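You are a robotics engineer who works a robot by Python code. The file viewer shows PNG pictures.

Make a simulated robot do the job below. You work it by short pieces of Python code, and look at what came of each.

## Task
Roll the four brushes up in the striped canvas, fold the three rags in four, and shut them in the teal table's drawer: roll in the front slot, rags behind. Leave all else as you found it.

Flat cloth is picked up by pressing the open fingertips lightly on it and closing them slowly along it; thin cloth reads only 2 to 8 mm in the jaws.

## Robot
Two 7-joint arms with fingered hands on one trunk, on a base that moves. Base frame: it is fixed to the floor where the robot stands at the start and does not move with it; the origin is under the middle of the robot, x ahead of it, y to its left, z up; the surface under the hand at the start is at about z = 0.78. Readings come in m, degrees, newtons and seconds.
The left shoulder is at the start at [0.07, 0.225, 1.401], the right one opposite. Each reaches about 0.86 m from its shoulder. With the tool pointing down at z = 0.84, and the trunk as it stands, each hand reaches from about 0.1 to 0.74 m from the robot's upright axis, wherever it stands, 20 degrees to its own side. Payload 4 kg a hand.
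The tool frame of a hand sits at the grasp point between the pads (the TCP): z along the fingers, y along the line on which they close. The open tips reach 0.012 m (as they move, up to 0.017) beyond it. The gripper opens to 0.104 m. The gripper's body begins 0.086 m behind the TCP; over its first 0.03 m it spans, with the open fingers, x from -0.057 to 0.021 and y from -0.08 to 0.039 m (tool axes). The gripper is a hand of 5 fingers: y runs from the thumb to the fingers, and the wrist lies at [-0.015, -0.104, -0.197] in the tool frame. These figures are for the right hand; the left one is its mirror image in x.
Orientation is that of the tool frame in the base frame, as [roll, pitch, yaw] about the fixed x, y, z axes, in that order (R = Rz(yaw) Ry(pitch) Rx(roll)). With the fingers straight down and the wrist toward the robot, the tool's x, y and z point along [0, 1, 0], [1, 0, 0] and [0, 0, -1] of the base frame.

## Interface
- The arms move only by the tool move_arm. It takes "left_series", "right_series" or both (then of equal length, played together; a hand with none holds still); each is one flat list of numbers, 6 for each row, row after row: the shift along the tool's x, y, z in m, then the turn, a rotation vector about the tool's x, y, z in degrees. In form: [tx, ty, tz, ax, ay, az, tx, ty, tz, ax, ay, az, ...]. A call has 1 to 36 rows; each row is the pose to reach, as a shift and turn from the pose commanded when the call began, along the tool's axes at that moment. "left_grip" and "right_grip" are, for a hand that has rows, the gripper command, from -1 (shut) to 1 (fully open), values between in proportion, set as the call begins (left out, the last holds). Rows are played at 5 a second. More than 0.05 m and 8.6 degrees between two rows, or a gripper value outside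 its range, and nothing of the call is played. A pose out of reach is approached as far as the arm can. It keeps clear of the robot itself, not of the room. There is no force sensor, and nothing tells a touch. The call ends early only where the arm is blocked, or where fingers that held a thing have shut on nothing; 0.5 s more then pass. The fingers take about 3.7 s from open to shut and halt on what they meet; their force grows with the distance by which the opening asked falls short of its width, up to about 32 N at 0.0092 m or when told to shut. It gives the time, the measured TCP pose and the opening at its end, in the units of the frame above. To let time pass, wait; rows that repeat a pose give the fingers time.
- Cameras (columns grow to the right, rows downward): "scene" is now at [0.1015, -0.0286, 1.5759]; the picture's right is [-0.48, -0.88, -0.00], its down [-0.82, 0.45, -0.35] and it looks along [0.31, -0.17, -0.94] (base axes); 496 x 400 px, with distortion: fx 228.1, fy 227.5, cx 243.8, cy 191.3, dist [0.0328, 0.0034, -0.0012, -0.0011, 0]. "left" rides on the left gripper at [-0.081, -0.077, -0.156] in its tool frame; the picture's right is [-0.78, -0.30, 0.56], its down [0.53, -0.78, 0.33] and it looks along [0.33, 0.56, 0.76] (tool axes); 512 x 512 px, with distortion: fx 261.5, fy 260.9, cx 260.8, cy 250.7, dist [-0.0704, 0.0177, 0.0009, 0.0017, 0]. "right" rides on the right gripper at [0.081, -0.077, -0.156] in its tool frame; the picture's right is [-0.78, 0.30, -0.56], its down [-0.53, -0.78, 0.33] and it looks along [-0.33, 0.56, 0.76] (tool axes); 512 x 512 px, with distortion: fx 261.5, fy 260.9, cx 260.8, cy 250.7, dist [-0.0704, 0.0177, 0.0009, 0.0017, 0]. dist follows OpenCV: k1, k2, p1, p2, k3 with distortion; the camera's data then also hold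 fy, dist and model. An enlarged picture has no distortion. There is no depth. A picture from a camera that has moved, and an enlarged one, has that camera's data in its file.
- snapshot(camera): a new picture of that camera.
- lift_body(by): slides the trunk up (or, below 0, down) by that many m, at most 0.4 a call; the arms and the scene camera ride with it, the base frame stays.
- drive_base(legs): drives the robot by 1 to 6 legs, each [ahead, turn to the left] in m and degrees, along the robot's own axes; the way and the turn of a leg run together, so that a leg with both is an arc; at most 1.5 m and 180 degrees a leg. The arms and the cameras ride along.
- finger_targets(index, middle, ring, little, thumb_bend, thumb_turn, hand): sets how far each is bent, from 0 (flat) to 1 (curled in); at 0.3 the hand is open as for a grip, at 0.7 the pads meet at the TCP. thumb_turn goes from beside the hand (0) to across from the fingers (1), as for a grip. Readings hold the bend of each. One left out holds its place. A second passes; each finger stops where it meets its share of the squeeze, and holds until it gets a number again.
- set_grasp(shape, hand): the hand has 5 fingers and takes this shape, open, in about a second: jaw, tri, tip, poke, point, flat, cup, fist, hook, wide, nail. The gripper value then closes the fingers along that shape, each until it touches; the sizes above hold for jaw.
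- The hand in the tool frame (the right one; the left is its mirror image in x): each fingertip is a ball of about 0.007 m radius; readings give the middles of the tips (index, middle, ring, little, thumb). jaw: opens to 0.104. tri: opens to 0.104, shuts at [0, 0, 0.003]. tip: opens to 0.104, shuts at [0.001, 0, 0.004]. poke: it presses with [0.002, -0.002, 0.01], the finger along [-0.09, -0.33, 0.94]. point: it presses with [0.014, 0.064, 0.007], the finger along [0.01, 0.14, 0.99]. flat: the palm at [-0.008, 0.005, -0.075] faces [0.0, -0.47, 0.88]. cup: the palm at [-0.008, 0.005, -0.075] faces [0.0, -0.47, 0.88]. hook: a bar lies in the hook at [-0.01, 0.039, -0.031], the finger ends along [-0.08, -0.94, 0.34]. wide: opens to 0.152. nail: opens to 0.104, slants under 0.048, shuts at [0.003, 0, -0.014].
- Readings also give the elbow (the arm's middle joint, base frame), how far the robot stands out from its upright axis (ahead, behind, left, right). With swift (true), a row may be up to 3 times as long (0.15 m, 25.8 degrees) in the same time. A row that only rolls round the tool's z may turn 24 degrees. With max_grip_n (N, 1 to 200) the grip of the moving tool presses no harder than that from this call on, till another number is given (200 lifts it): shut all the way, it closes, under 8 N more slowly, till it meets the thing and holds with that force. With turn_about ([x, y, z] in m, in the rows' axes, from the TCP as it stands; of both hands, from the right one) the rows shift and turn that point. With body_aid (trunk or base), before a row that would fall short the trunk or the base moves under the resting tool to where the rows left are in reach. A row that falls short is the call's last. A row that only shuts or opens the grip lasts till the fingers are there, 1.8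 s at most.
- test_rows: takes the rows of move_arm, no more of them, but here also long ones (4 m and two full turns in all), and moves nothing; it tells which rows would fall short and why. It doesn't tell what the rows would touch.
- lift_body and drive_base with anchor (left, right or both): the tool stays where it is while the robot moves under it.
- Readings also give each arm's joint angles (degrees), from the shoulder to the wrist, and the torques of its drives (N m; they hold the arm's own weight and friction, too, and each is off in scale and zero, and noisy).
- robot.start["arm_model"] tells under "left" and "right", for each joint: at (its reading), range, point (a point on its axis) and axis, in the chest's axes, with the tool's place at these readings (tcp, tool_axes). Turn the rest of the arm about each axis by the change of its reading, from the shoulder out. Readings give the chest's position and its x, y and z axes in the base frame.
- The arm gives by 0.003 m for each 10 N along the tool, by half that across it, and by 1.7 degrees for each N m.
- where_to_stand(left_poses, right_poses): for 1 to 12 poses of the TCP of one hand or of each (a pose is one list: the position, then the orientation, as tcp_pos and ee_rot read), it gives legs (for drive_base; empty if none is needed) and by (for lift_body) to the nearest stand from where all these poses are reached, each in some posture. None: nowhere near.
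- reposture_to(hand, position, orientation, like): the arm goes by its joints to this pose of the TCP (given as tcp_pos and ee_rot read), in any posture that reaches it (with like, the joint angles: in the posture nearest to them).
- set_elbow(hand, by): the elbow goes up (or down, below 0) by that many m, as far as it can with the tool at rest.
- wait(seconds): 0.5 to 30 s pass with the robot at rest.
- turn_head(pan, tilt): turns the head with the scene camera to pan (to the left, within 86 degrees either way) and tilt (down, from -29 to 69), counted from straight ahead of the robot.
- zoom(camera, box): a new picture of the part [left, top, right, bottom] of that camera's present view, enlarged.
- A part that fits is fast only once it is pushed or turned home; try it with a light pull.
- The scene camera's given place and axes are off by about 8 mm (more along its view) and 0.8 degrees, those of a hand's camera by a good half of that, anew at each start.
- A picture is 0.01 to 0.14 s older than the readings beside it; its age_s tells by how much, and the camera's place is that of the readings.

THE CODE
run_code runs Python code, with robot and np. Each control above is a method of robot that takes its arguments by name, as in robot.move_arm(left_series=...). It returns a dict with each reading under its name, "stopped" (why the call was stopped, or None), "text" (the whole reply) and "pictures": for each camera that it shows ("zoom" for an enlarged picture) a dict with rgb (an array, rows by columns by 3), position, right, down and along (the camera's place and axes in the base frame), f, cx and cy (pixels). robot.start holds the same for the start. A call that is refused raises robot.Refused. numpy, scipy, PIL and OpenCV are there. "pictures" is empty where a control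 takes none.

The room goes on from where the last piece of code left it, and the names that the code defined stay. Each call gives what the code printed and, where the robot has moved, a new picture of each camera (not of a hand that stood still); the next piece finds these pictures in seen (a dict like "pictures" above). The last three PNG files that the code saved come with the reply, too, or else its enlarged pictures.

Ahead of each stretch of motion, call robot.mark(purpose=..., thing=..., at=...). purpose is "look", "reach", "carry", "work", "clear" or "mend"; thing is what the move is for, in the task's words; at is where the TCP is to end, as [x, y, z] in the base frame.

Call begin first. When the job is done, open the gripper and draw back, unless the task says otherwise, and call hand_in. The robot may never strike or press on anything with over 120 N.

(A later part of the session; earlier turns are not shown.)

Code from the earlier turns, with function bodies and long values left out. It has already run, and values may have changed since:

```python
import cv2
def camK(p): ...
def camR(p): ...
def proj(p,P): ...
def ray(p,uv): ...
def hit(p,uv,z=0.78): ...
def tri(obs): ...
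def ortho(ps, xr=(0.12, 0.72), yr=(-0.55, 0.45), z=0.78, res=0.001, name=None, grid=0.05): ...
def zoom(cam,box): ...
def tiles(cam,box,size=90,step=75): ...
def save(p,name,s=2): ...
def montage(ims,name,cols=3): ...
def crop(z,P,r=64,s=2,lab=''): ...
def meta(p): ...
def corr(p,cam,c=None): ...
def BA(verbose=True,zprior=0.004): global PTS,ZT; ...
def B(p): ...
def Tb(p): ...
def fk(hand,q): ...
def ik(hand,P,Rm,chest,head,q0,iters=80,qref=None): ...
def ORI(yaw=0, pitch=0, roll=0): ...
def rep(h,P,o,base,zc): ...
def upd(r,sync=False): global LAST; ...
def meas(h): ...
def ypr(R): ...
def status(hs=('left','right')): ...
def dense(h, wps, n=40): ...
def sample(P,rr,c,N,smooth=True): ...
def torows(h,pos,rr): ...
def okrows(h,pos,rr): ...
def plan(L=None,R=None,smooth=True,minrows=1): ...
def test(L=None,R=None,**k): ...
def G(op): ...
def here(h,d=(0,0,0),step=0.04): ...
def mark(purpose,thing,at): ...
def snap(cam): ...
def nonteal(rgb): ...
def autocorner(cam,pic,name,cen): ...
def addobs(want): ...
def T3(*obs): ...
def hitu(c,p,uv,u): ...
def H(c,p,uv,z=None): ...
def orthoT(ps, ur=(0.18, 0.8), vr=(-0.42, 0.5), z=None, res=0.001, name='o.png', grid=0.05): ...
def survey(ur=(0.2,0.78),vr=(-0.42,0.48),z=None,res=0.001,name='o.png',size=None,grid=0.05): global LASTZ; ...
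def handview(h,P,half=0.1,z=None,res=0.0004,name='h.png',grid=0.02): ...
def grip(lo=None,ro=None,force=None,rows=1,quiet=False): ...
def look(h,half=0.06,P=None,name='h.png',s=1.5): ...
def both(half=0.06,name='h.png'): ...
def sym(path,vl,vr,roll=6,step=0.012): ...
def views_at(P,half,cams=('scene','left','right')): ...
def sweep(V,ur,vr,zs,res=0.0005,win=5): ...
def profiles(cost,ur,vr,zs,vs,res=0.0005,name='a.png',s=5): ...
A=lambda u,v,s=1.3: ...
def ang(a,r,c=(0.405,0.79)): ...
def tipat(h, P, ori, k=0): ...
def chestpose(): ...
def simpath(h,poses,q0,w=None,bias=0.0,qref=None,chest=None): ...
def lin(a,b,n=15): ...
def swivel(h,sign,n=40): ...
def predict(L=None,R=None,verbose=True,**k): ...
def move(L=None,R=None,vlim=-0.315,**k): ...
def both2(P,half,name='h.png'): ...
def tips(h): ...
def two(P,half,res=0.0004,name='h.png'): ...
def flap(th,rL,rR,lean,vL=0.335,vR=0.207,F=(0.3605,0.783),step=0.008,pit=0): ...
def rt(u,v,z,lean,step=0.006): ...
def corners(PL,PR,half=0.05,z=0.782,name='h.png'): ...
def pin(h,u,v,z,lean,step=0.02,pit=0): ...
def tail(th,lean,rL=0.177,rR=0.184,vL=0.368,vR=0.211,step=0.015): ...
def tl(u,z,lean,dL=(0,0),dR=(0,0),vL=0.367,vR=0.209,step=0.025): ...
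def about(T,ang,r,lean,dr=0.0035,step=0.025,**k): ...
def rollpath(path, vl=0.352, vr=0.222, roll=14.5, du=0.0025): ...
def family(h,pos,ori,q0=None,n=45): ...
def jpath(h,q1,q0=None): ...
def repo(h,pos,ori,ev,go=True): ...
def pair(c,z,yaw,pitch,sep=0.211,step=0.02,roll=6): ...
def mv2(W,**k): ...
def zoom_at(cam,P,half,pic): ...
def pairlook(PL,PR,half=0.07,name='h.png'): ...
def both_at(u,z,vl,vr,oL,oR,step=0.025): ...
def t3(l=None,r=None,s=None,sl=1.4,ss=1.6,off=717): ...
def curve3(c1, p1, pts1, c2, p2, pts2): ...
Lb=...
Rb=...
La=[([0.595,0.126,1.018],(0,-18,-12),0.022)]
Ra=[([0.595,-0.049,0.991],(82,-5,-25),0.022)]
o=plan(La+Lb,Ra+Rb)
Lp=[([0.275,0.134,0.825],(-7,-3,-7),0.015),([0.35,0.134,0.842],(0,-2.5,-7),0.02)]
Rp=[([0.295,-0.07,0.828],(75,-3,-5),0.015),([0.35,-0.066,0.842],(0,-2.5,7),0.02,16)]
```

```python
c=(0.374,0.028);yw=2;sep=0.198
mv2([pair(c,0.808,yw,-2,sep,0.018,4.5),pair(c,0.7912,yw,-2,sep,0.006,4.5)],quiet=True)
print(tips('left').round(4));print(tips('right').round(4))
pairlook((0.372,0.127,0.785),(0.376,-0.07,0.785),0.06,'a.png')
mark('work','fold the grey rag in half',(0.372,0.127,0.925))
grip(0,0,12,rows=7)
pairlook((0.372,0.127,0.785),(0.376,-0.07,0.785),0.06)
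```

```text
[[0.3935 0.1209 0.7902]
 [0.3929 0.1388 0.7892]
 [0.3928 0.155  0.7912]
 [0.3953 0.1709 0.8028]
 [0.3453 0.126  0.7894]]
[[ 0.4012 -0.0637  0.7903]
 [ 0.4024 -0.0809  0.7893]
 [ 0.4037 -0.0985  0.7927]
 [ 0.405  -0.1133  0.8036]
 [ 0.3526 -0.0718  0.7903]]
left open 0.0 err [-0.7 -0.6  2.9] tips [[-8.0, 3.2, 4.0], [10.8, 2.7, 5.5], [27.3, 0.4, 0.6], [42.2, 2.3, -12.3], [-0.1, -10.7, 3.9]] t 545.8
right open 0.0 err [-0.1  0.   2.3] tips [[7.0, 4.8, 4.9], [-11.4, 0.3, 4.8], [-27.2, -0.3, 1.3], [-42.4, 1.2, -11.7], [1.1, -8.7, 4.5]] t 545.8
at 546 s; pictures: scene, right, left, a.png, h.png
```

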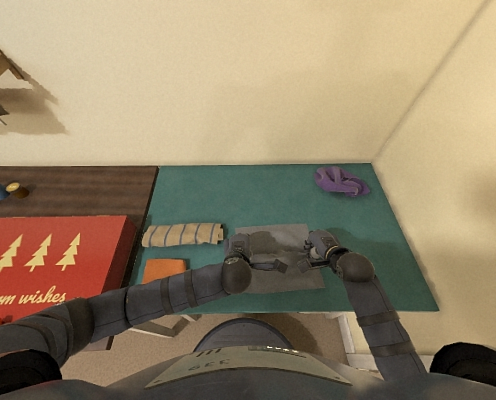

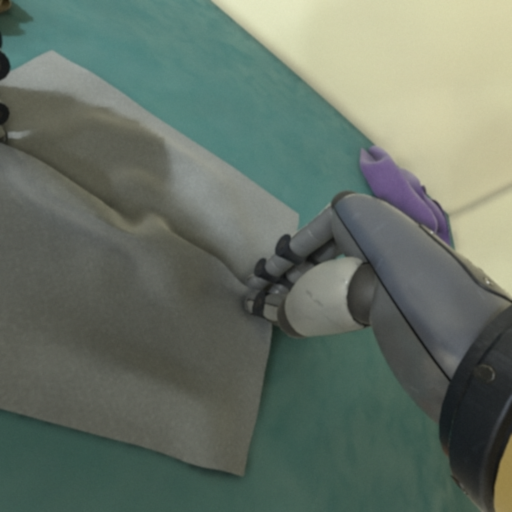

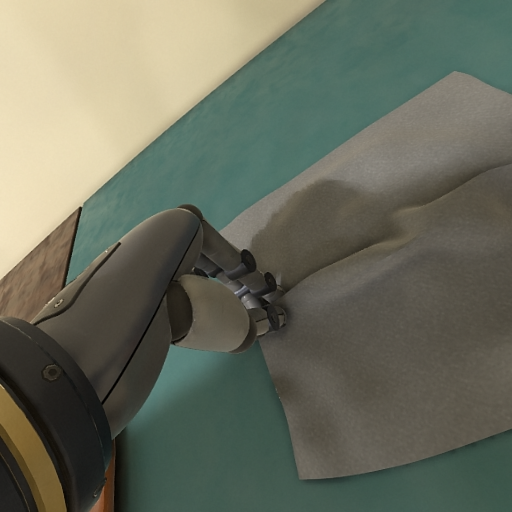

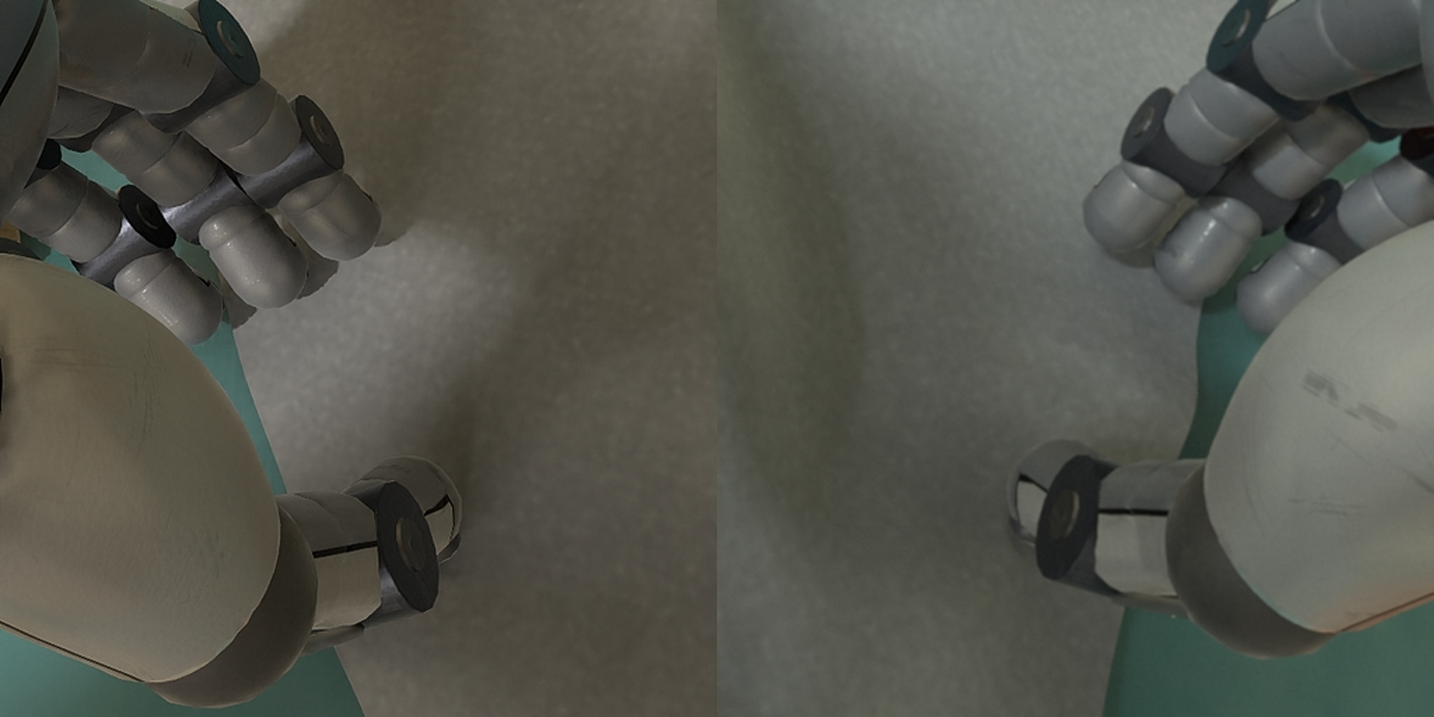

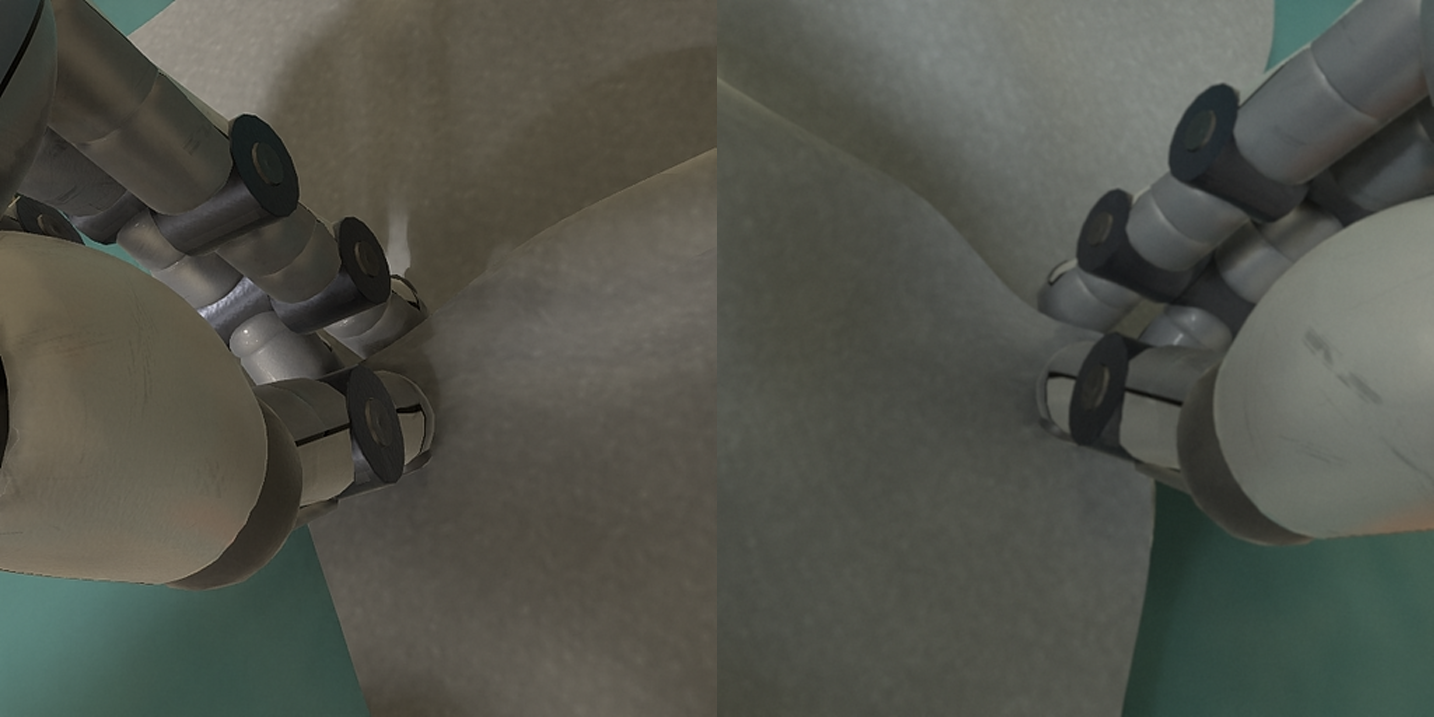

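```python
sep=0.202
mv2([pair((0.373,0.027),0.82,2,-2,0.2,0.012,5),pair((0.365,0.022),0.875,1,-1,sep,0.022,6),pair((0.352,0.016),0.922,0,0,sep,0.018,6)],quiet=True)
P=(0.352,0.016,0.86)
zl=look('left',0.14,P=P,name=None);zr=look('right',0.14,P=P,name=None);zs=look('scene',0.16,P=P,name=None)
montage([cv2.resize(zl['rgb'],None,fx=1.4,fy=1.4),cv2.resize(zr['rgb'],None,fx=1.4,fy=1.4)],'h.png',2);save(zs,'s.png',1.6)
```

```text
at 550 s; pictures: scene, right, left, h.png, s.png
```

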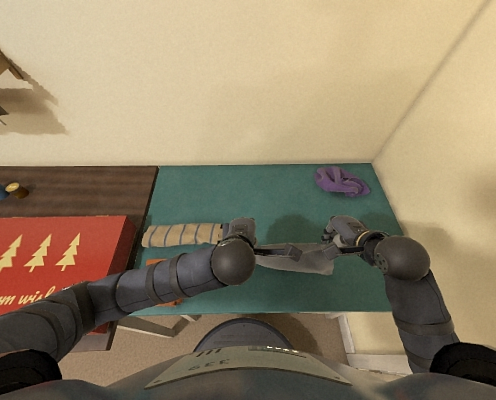

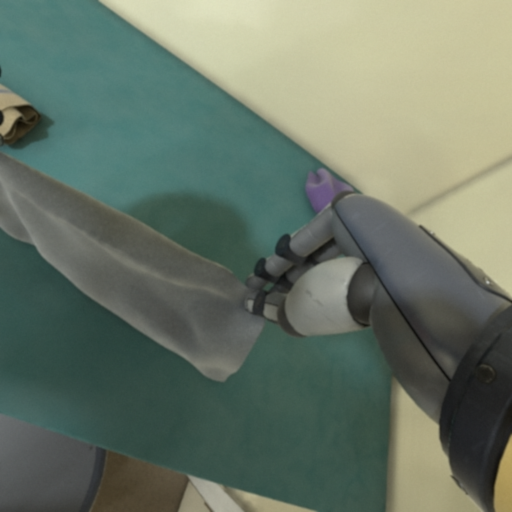

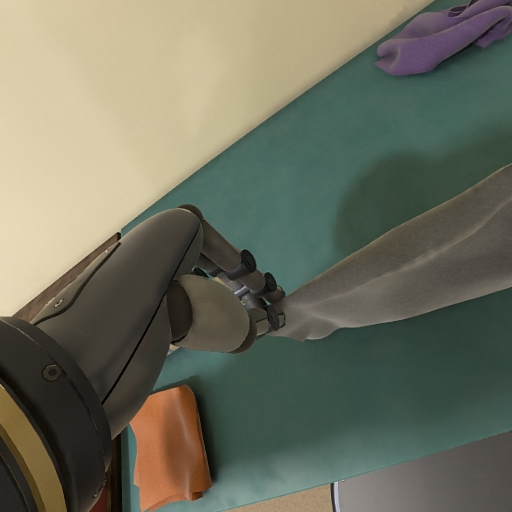

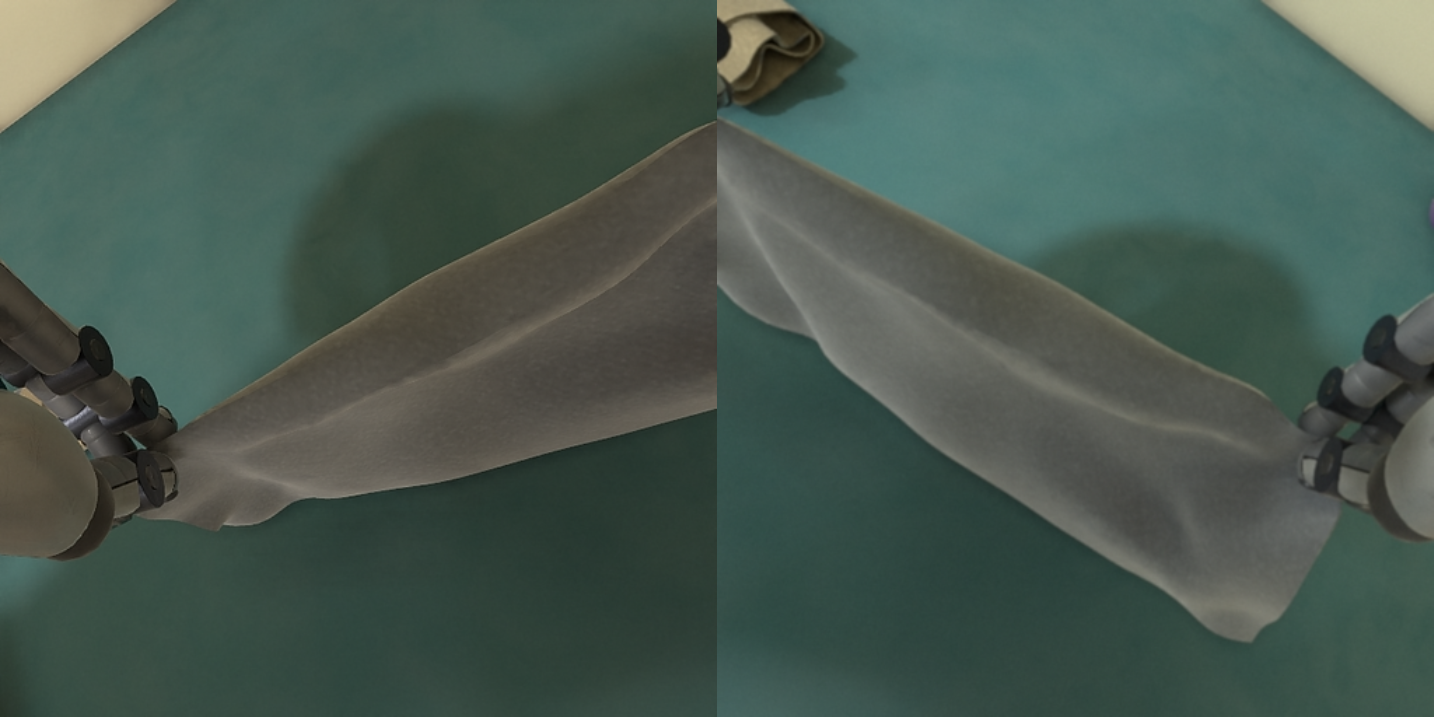

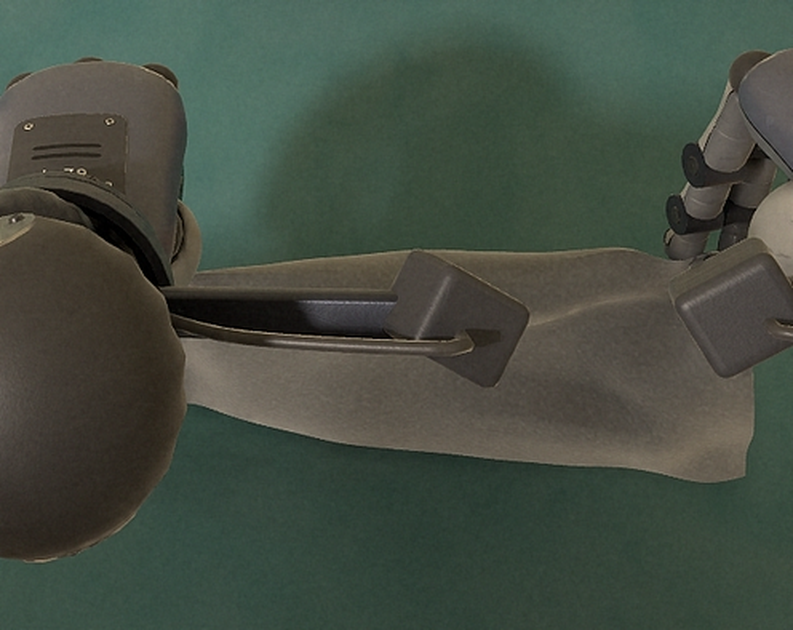

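```python
vc=0.016
mv2([pair((0.350,vc),0.90,0,3,sep,0.014),pair((0.395,vc),0.863,0,12,sep,0.028),pair((0.44,vc),0.825,0,22,sep,0.026),pair((0.472,vc),0.80,0,30,sep,0.016)],quiet=True)
P=(0.43,0.016,0.79)
both2(P,0.15)
survey((0.28,0.58),(-0.16,0.22),res=0.0005)
```

```text
at 552 s; pictures: scene, right, left, h.png, o.png
```

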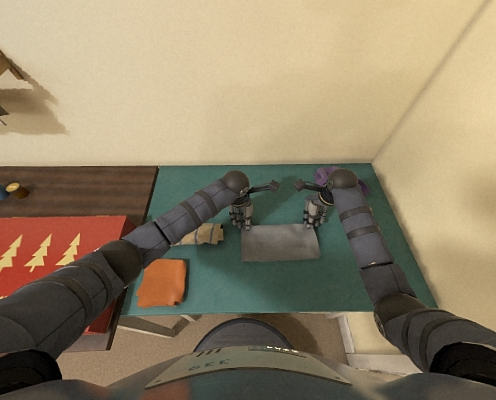

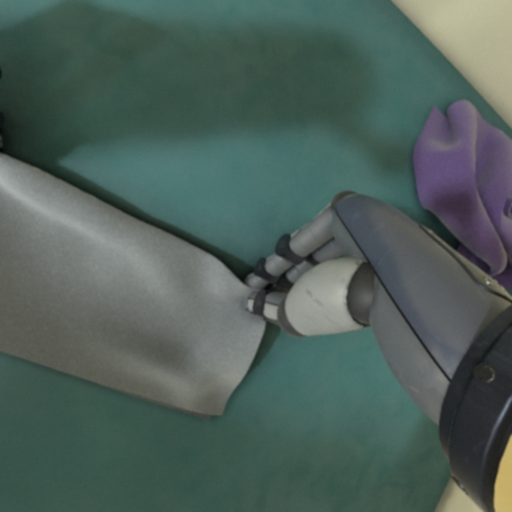

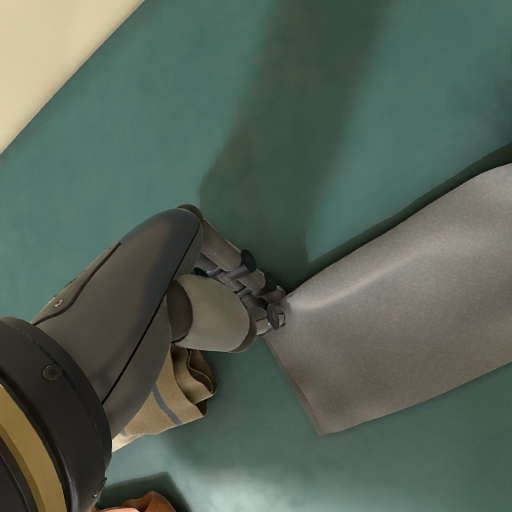

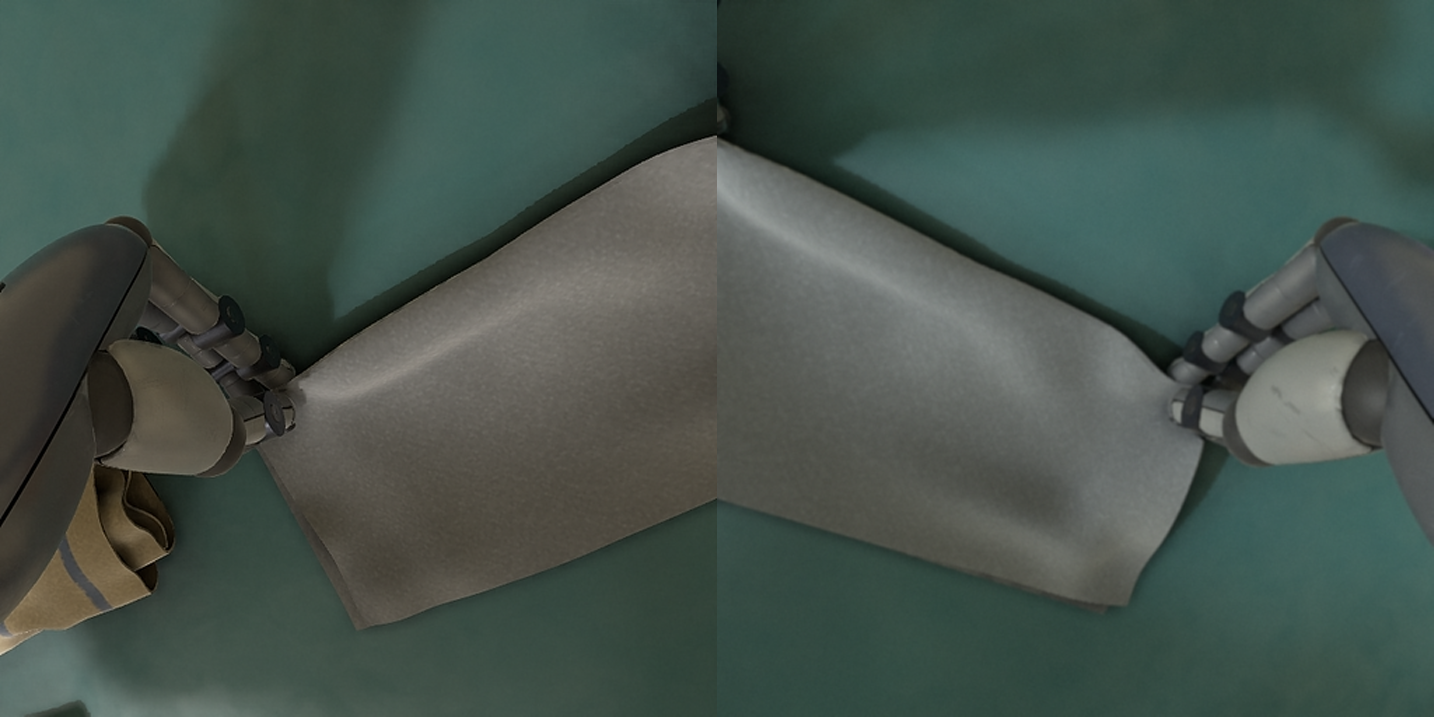

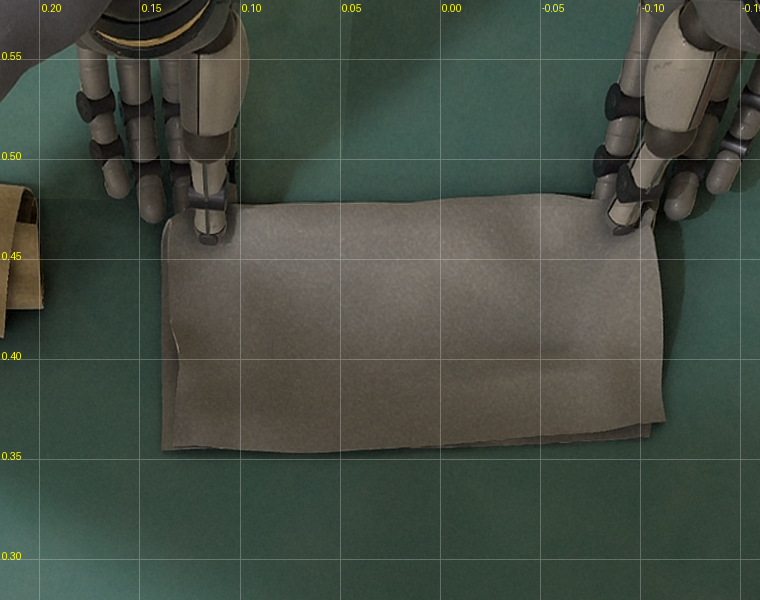

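```python
mark('clear','grey rag',(0.51,0.117,0.83))
mv2([pair((0.478,vc),0.803,0,30,sep,0.003),pair((0.49,vc),0.808,0,30,sep,0.006),pair((0.512,vc),0.825,0,27,sep,0.012)],lo=0.026,ro=0.026,quiet=True)
mark('reach','grey rag',(0.418,0.015,0.791))
Lp=[([0.505,0.10,0.86],(-22,18,-4),0.025,16),([0.445,0.03,0.865],(-80,0,0),0.025,16),([0.42,0.017,0.84],(-90,-1,0),0.015)]
Rp=[([0.515,-0.12,0.865],(0,18,5),0.025),([0.50,-0.21,0.885],(4,0,2),0.03),([0.49,-0.235,0.885],(5,-5,0),0.015)]
predict(Lp,Rp,True)
move(L=Lp,R=Rp,lo=0.076)
survey((0.30,0.56),(-0.16,0.2),res=0.0005)
handview('left',(0.42,0.015,0.783),0.14,res=0.0004)
```

```text
left end q [ 42.  10. -73.  81.  62. -54. -32.] elbow end [0.29 0.4  1.06] v range [0.375 0.408] zmin 1.058 wrist v min 0.125 wrist zmin 1.035
right end q [ -4.  27.  10. 106.  33. -63.  -7.] elbow end [ 0.07 -0.24  1.01] v range [-0.244 -0.16 ] zmin 1.004 wrist v min -0.26 wrist zmin 1.051
left tcp [0.4192 0.017  0.8389] ypr [-89.8  -1.1   0.1] err mm [-0.8 -0.  -1.1] open 0.0753 q [ 42.  10. -73.  82.  61. -54. -32.] elb [0.29 0.4  1.06]
right tcp [ 0.4902 -0.2349  0.8852] ypr [ 4.8 -4.9  0.1] err mm [0.2 0.1 0.2] open 0.026 q [ -4.  27.  10. 106.  33. -63.  -6.] elb [ 0.07 -0.24  1.01]
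t 558.8 stopped None chest [-0.0032  0.1344  1.3022]
at 559 s; pictures: scene, right, left, o.png, h.png
```

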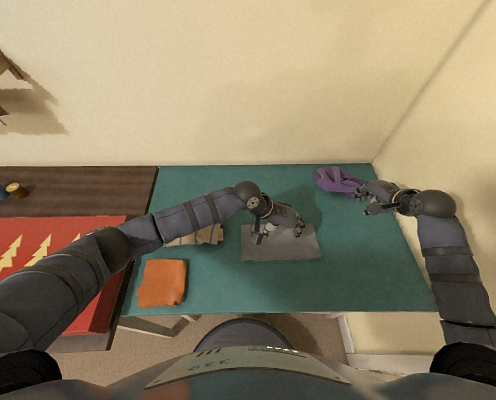

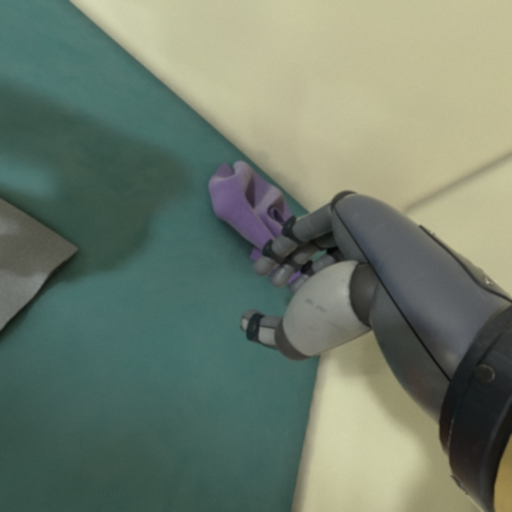

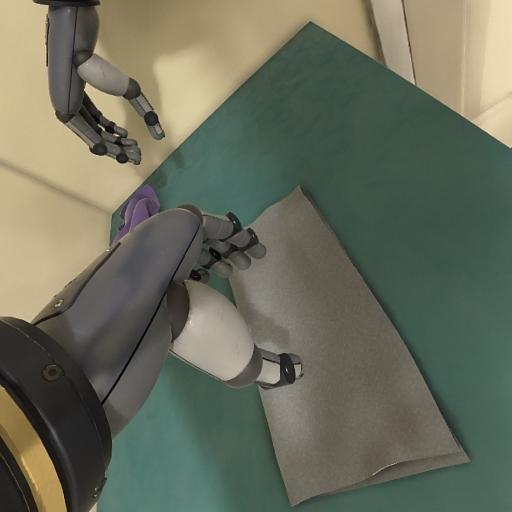

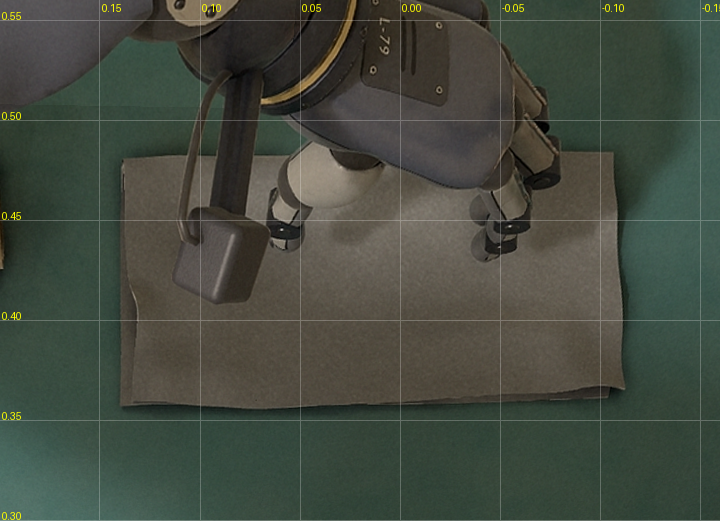

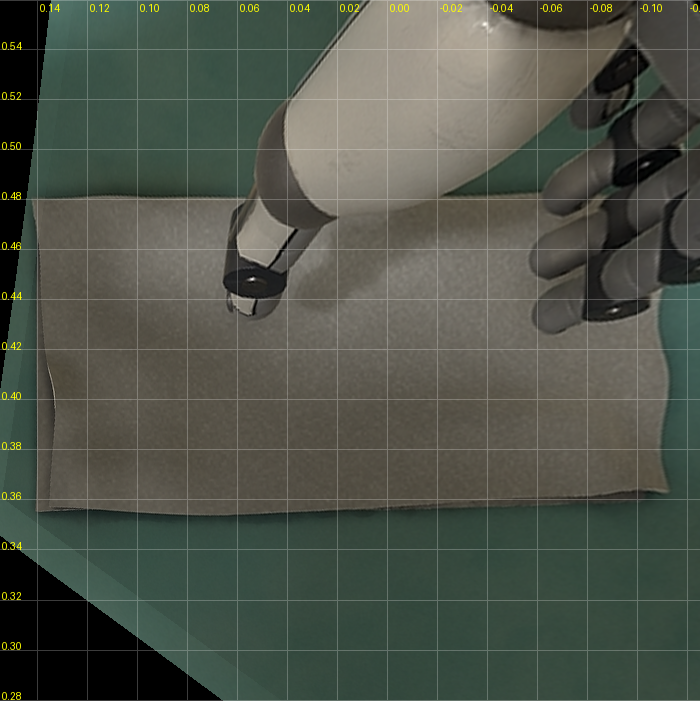

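```python
o2=(-90,-0.5,0)
move(L=[([0.4175,0.0155,0.806],o2,0.018),([0.4175,0.0155,0.7912],o2,0.006)],quiet=True)
print(tips('left').round(4))
mark('work','fold the grey rag in four',(0.4175,0.052,0.895))
move(L=[([0.4175,0.0525,0.7912],o2,0.01)],lo=0,force=12,minrows=14,quiet=True)
grip(0,None,12,rows=2)
handview('left',(0.42,0.04,0.783),0.14,res=0.0004)
look('right',0.13,P=(0.42,0.04,0.79),name='b.png')
```

```text
[[ 0.4112 -0.03    0.7894]
 [ 0.4277 -0.0295  0.7896]
 [ 0.445  -0.0306  0.7939]
 [ 0.4592 -0.0285  0.8064]
 [ 0.417   0.0615  0.7881]]
left open 0.0 err [-0.6 -1.6  2.2] tips [[-7.4, 2.6, 4.3], [11.0, 2.6, 4.4], [26.8, 0.3, 1.2], [43.3, 43.4, -13.1], [0.2, -10.7, 2.8]] t 564.3
at 564 s; pictures: scene, left, h.png, b.png
```

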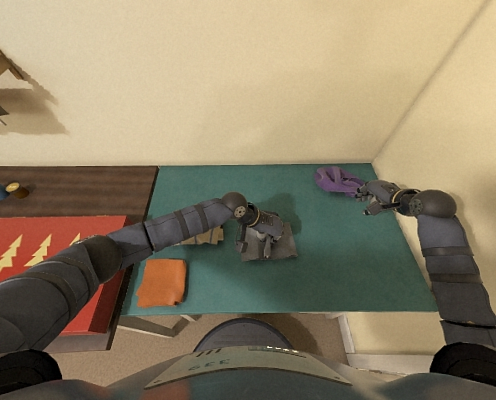

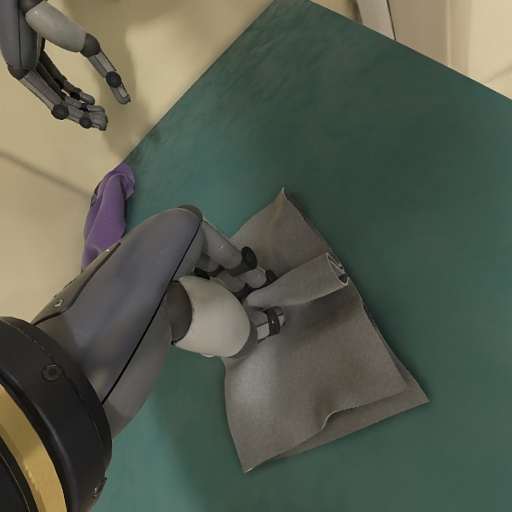

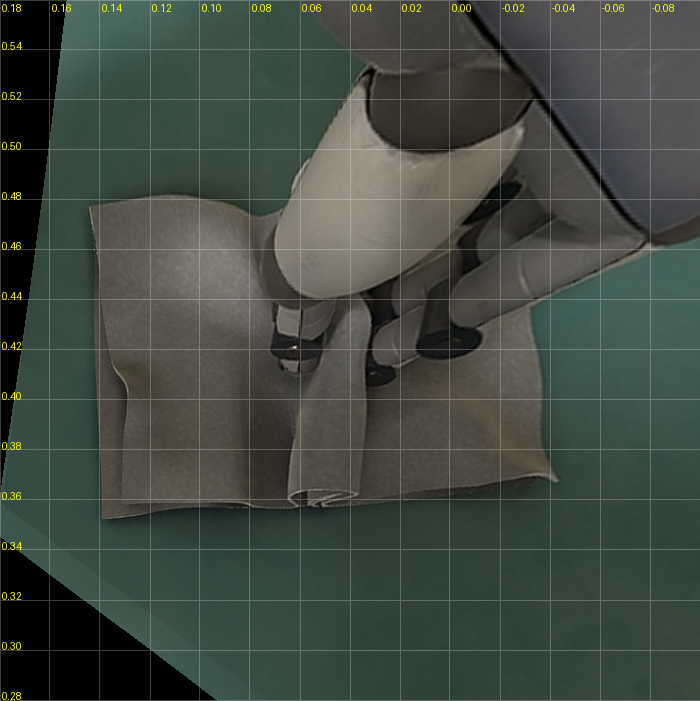

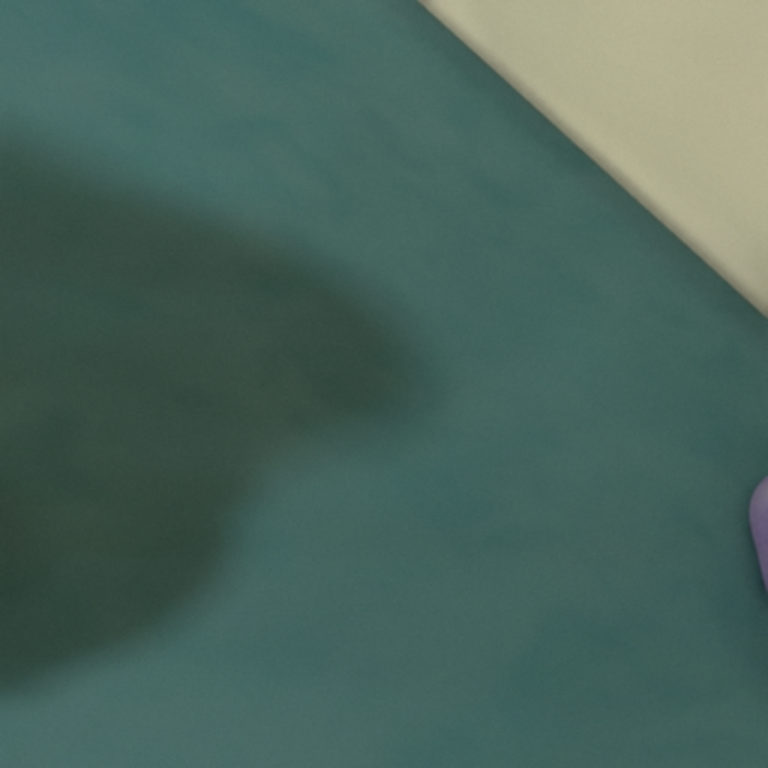

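```python
Lp=[([0.4175,0.0525,0.83],(-90,0,0),0.014),([0.41,0.058,0.885],(-90,0,0),0.02),([0.345,0.13,0.908],(-90,0,0),0.028),([0.30,0.22,0.905],(-90,0,0),0.025),([0.297,0.262,0.897],(-90,0,0),0.015)]
move(L=Lp)
look('left',0.14,P=(0.297,0.262,0.85),name='h.png')
look('scene',0.14,P=(0.297,0.262,0.85),name='s.png')
```

```text
left tcp [0.2958 0.2622 0.8967] ypr [-90.2  -0.2  -0.2] err mm [-1.2  0.2 -0.3] open 0.0 q [ 31.  60. -68. 127.  70. -49. -34.] elb [0.17 0.64 1.15]
t 568.2 stopped None chest [-0.0031  0.1346  1.3019]
at 569 s; pictures: scene, left, h.png, s.png
```

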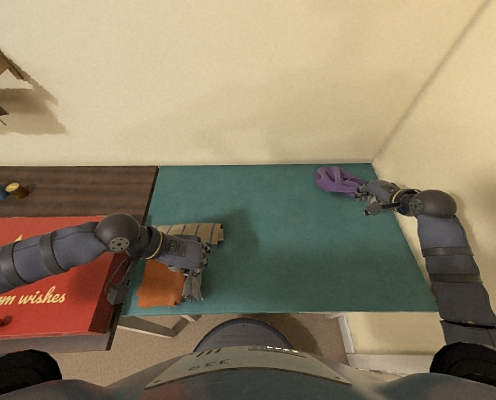

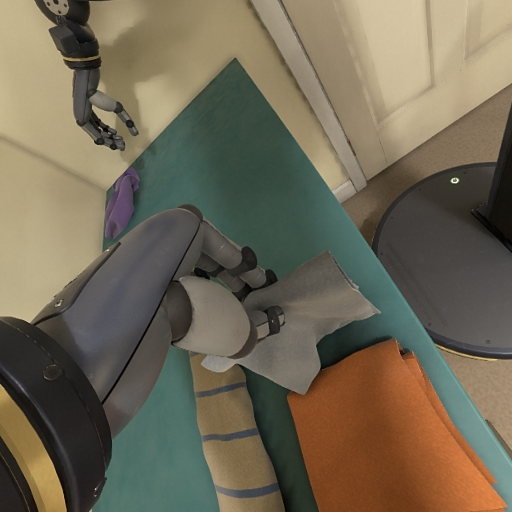

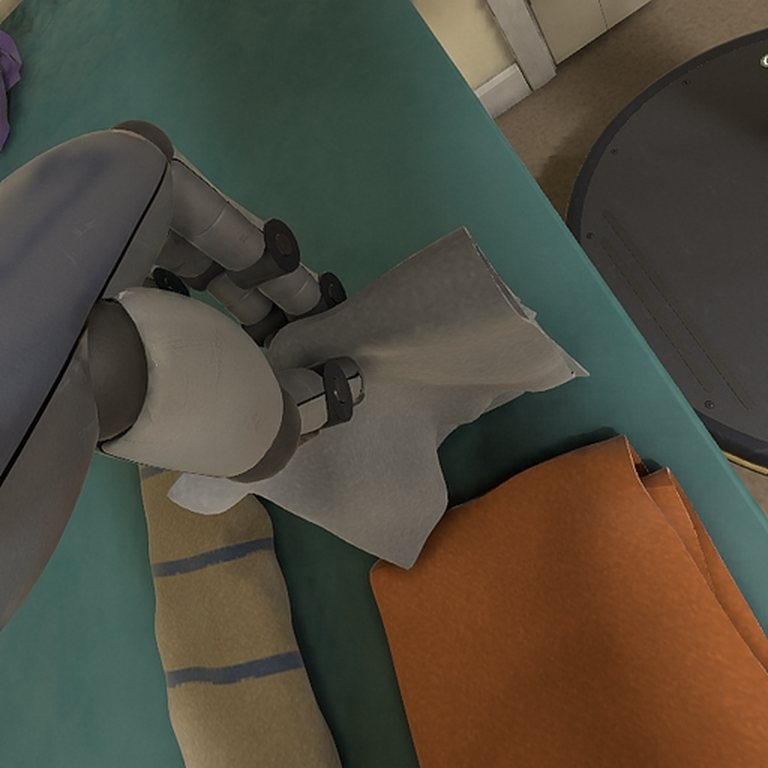

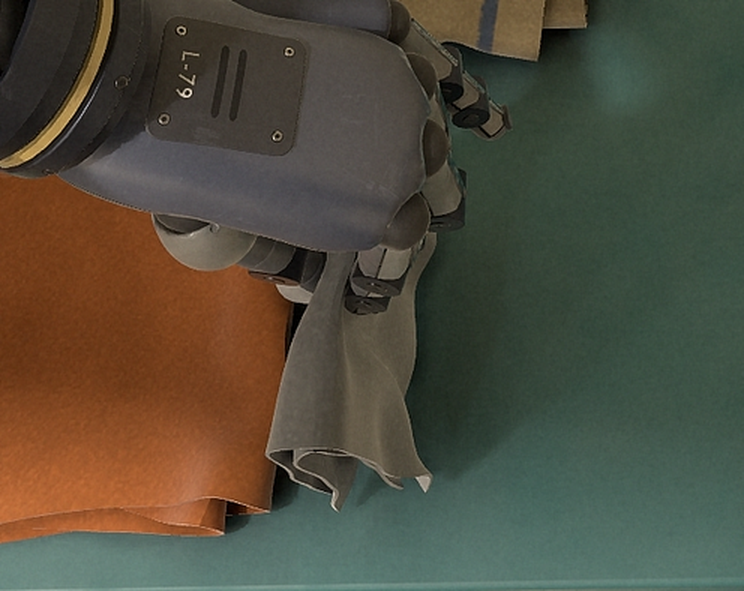

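```python
Lp=[([0.296,0.280,0.884],(-90,2,0),0.016),([0.296,0.25,0.858],(-90,10,0),0.03),([0.296,0.21,0.832],(-90,19,0),0.028),([0.296,0.18,0.813],(-90,27,0),0.018),([0.296,0.163,0.804],(-90,31,0),0.012)]
move(L=Lp,quiet=True)
print(tips('left').round(4))
look('left',0.11,P=(0.296,0.20,0.79),name='h.png')
survey((0.18,0.46),(0.05,0.37),res=0.0005)
```

```text
[[0.2879 0.1627 0.7981]
 [0.3063 0.1629 0.7979]
 [0.3221 0.1633 0.8018]
 [0.3388 0.1191 0.7916]
 [0.2948 0.1747 0.8061]]
at 571 s; pictures: scene, left, h.png, o.png
```

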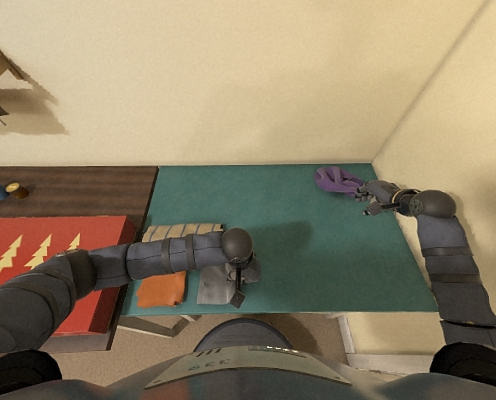

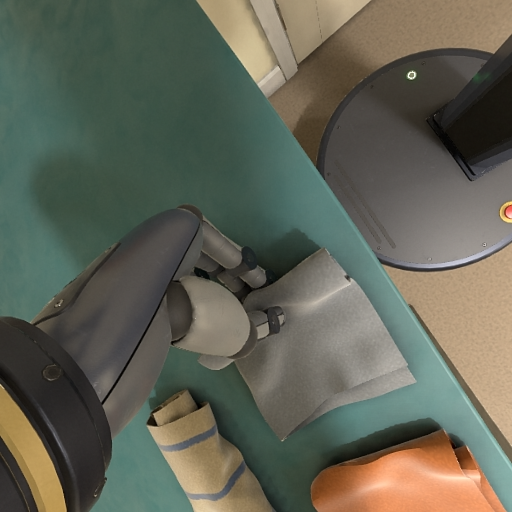

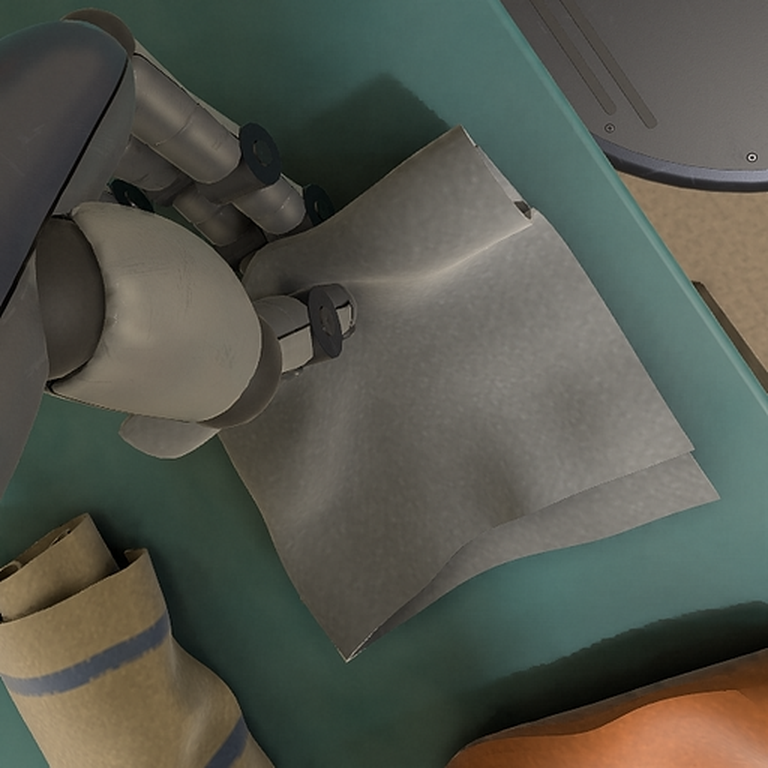

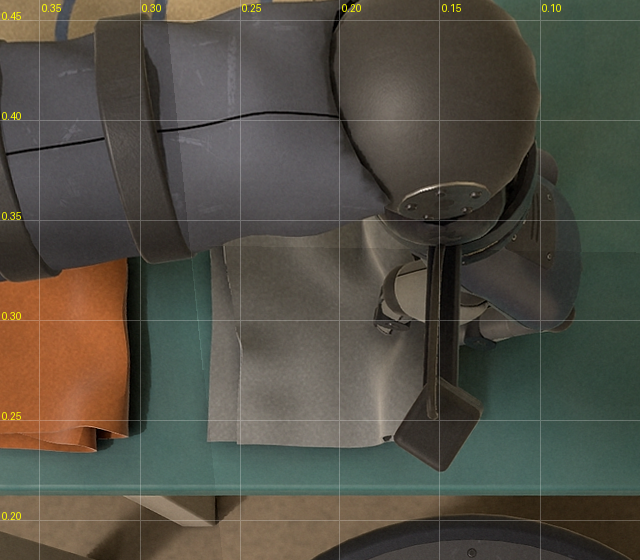

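```python
a=look('scene',0.065,P=(0.245,0.205,0.79),name=None);b=look('left',0.06,P=(0.245,0.205,0.79),name=None)
montage([cv2.resize(a['rgb'],(880,710),interpolation=cv2.INTER_CUBIC),cv2.resize(b['rgb'],(710,710),interpolation=cv2.INTER_CUBIC)],'h.png',2)
```

```text
at 571 s; pictures: h.png
```

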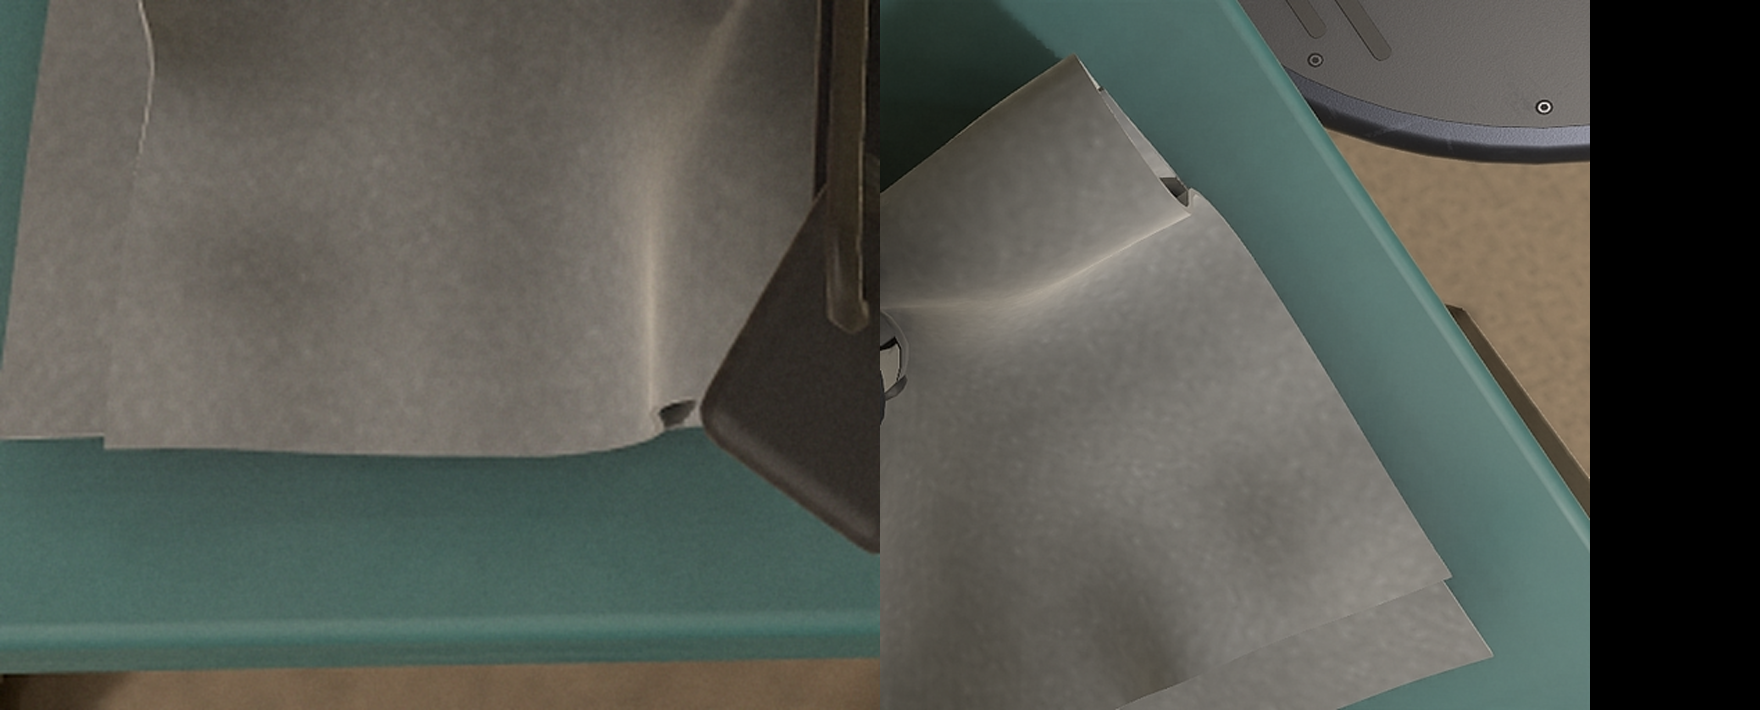

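```python
sa=880/496;sb=710/512
for n,s_,l_ in (('top corner',(105,449),(1451,577)),('2nd corner',(0,437),(1493,656)),('kink',(660,415),(1192,200))):
    print(n,T3(('scene',a,np.array(s_)/sa),('left',b,(np.array(l_)-[880,0])/sb)))
```

```text
top corner (array([0.235 , 0.2494, 0.7938]), [0.0002, 0.0002])
2nd corner (array([0.2366, 0.2632, 0.7928]), [0.0004, 0.0004])
kink (array([0.2335, 0.1762, 0.8192]), [0.0004, 0.0004])
at 571 s; pictures: none, as the robot has not moved
```

```python
V=views_at((0.27,0.22,0.795),0.07,('scene','left'))
ur=(0.235,0.31);vr=(0.17,0.27);zs_=np.arange(0.78,0.835,0.001)
Z,C,cost=sweep(V,ur,vr,zs_,0.0005,8)
for u in (0.245,0.26,0.275,0.29,0.30):
    i=int((ur[1]-u)/0.0005)
    print(u,[(round(v,3),round(float(zs_[cost[:,max(0,i-8):i+8,max(0,int((vr[1]-v)/0.0005)-6):int((vr[1]-v)/0.0005)+6].mean((1,2)).argmax()]),3)) for v in np.arange(0.18,0.266,0.012)])
```

```text
0.245 [(np.float64(0.18), 0.816), (np.float64(0.192), 0.807), (np.float64(0.204), 0.801), (np.float64(0.216), 0.797), (np.float64(0.228), 0.808), (np.float64(0.24), 0.798), (np.float64(0.252), 0.792), (np.float64(0.264), 0.789)]
0.26 [(np.float64(0.18), 0.814), (np.float64(0.192), 0.803), (np.float64(0.204), 0.802), (np.float64(0.216), 0.804), (np.float64(0.228), 0.791), (np.float64(0.24), 0.782), (np.float64(0.252), 0.791), (np.float64(0.264), 0.79)]
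0.275 [(np.float64(0.18), 0.806), (np.float64(0.192), 0.791), (np.float64(0.204), 0.791), (np.float64(0.216), 0.787), (np.float64(0.228), 0.811), (np.float64(0.24), 0.8), (np.float64(0.252), 0.79), (np.float64(0.264), 0.789)]
0.29 [(np.float64(0.18), 0.824), (np.float64(0.192), 0.829), (np.float64(0.204), 0.813), (np.float64(0.216), 0.817), (np.float64(0.228), 0.788), (np.float64(0.24), 0.781), (np.float64(0.252), 0.79), (np.float64(0.264), 0.787)]
0.3 [(np.float64(0.18), 0.834), (np.float64(0.192), 0.825), (np.float64(0.204), 0.831), (np.float64(0.216), 0.826), (np.float64(0.228), 0.786), (np.float64(0.24), 0.792), (np.float64(0.252), 0.788), (np.float64(0.264), 0.787)]
at 571 s; pictures: 1715_zoom.png, 1717_zoom.png
```

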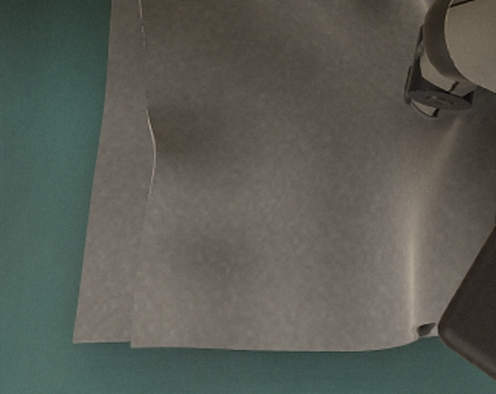

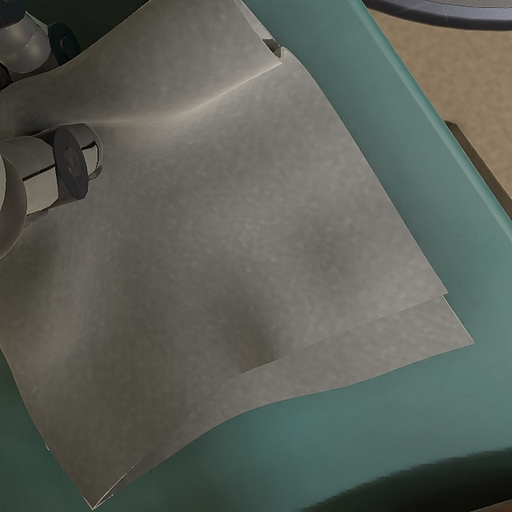

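```python
mark('clear','grey rag',(0.305,0.075,0.865))
move(L=[([0.296,0.158,0.806],(-90,32,0),0.003),([0.296,0.149,0.809],(-90,33,0),0.005),([0.296,0.123,0.812],(-90,33,0),0.010),([0.298,0.098,0.828],(-90,31,0),0.015),([0.31,0.07,0.865],(-88,24,0),0.02)],lo=0.03)
survey((0.18,0.46),(0.0,0.37),res=0.0005)
look('left',0.11,P=(0.295,0.19,0.79),name='h.png')
```

```text
left tcp [0.3093 0.0697 0.8646] ypr [-88.   24.2   0. ] err mm [-0.7 -0.3 -0.4] open 0.0304 q [ 38.   9. -78. 102.  41. -88.  -5.] elb [0.27 0.39 1.05]
t 573.4 stopped None chest [-0.003   0.1341  1.3025]
at 573 s; pictures: scene, left, o.png, h.png
```

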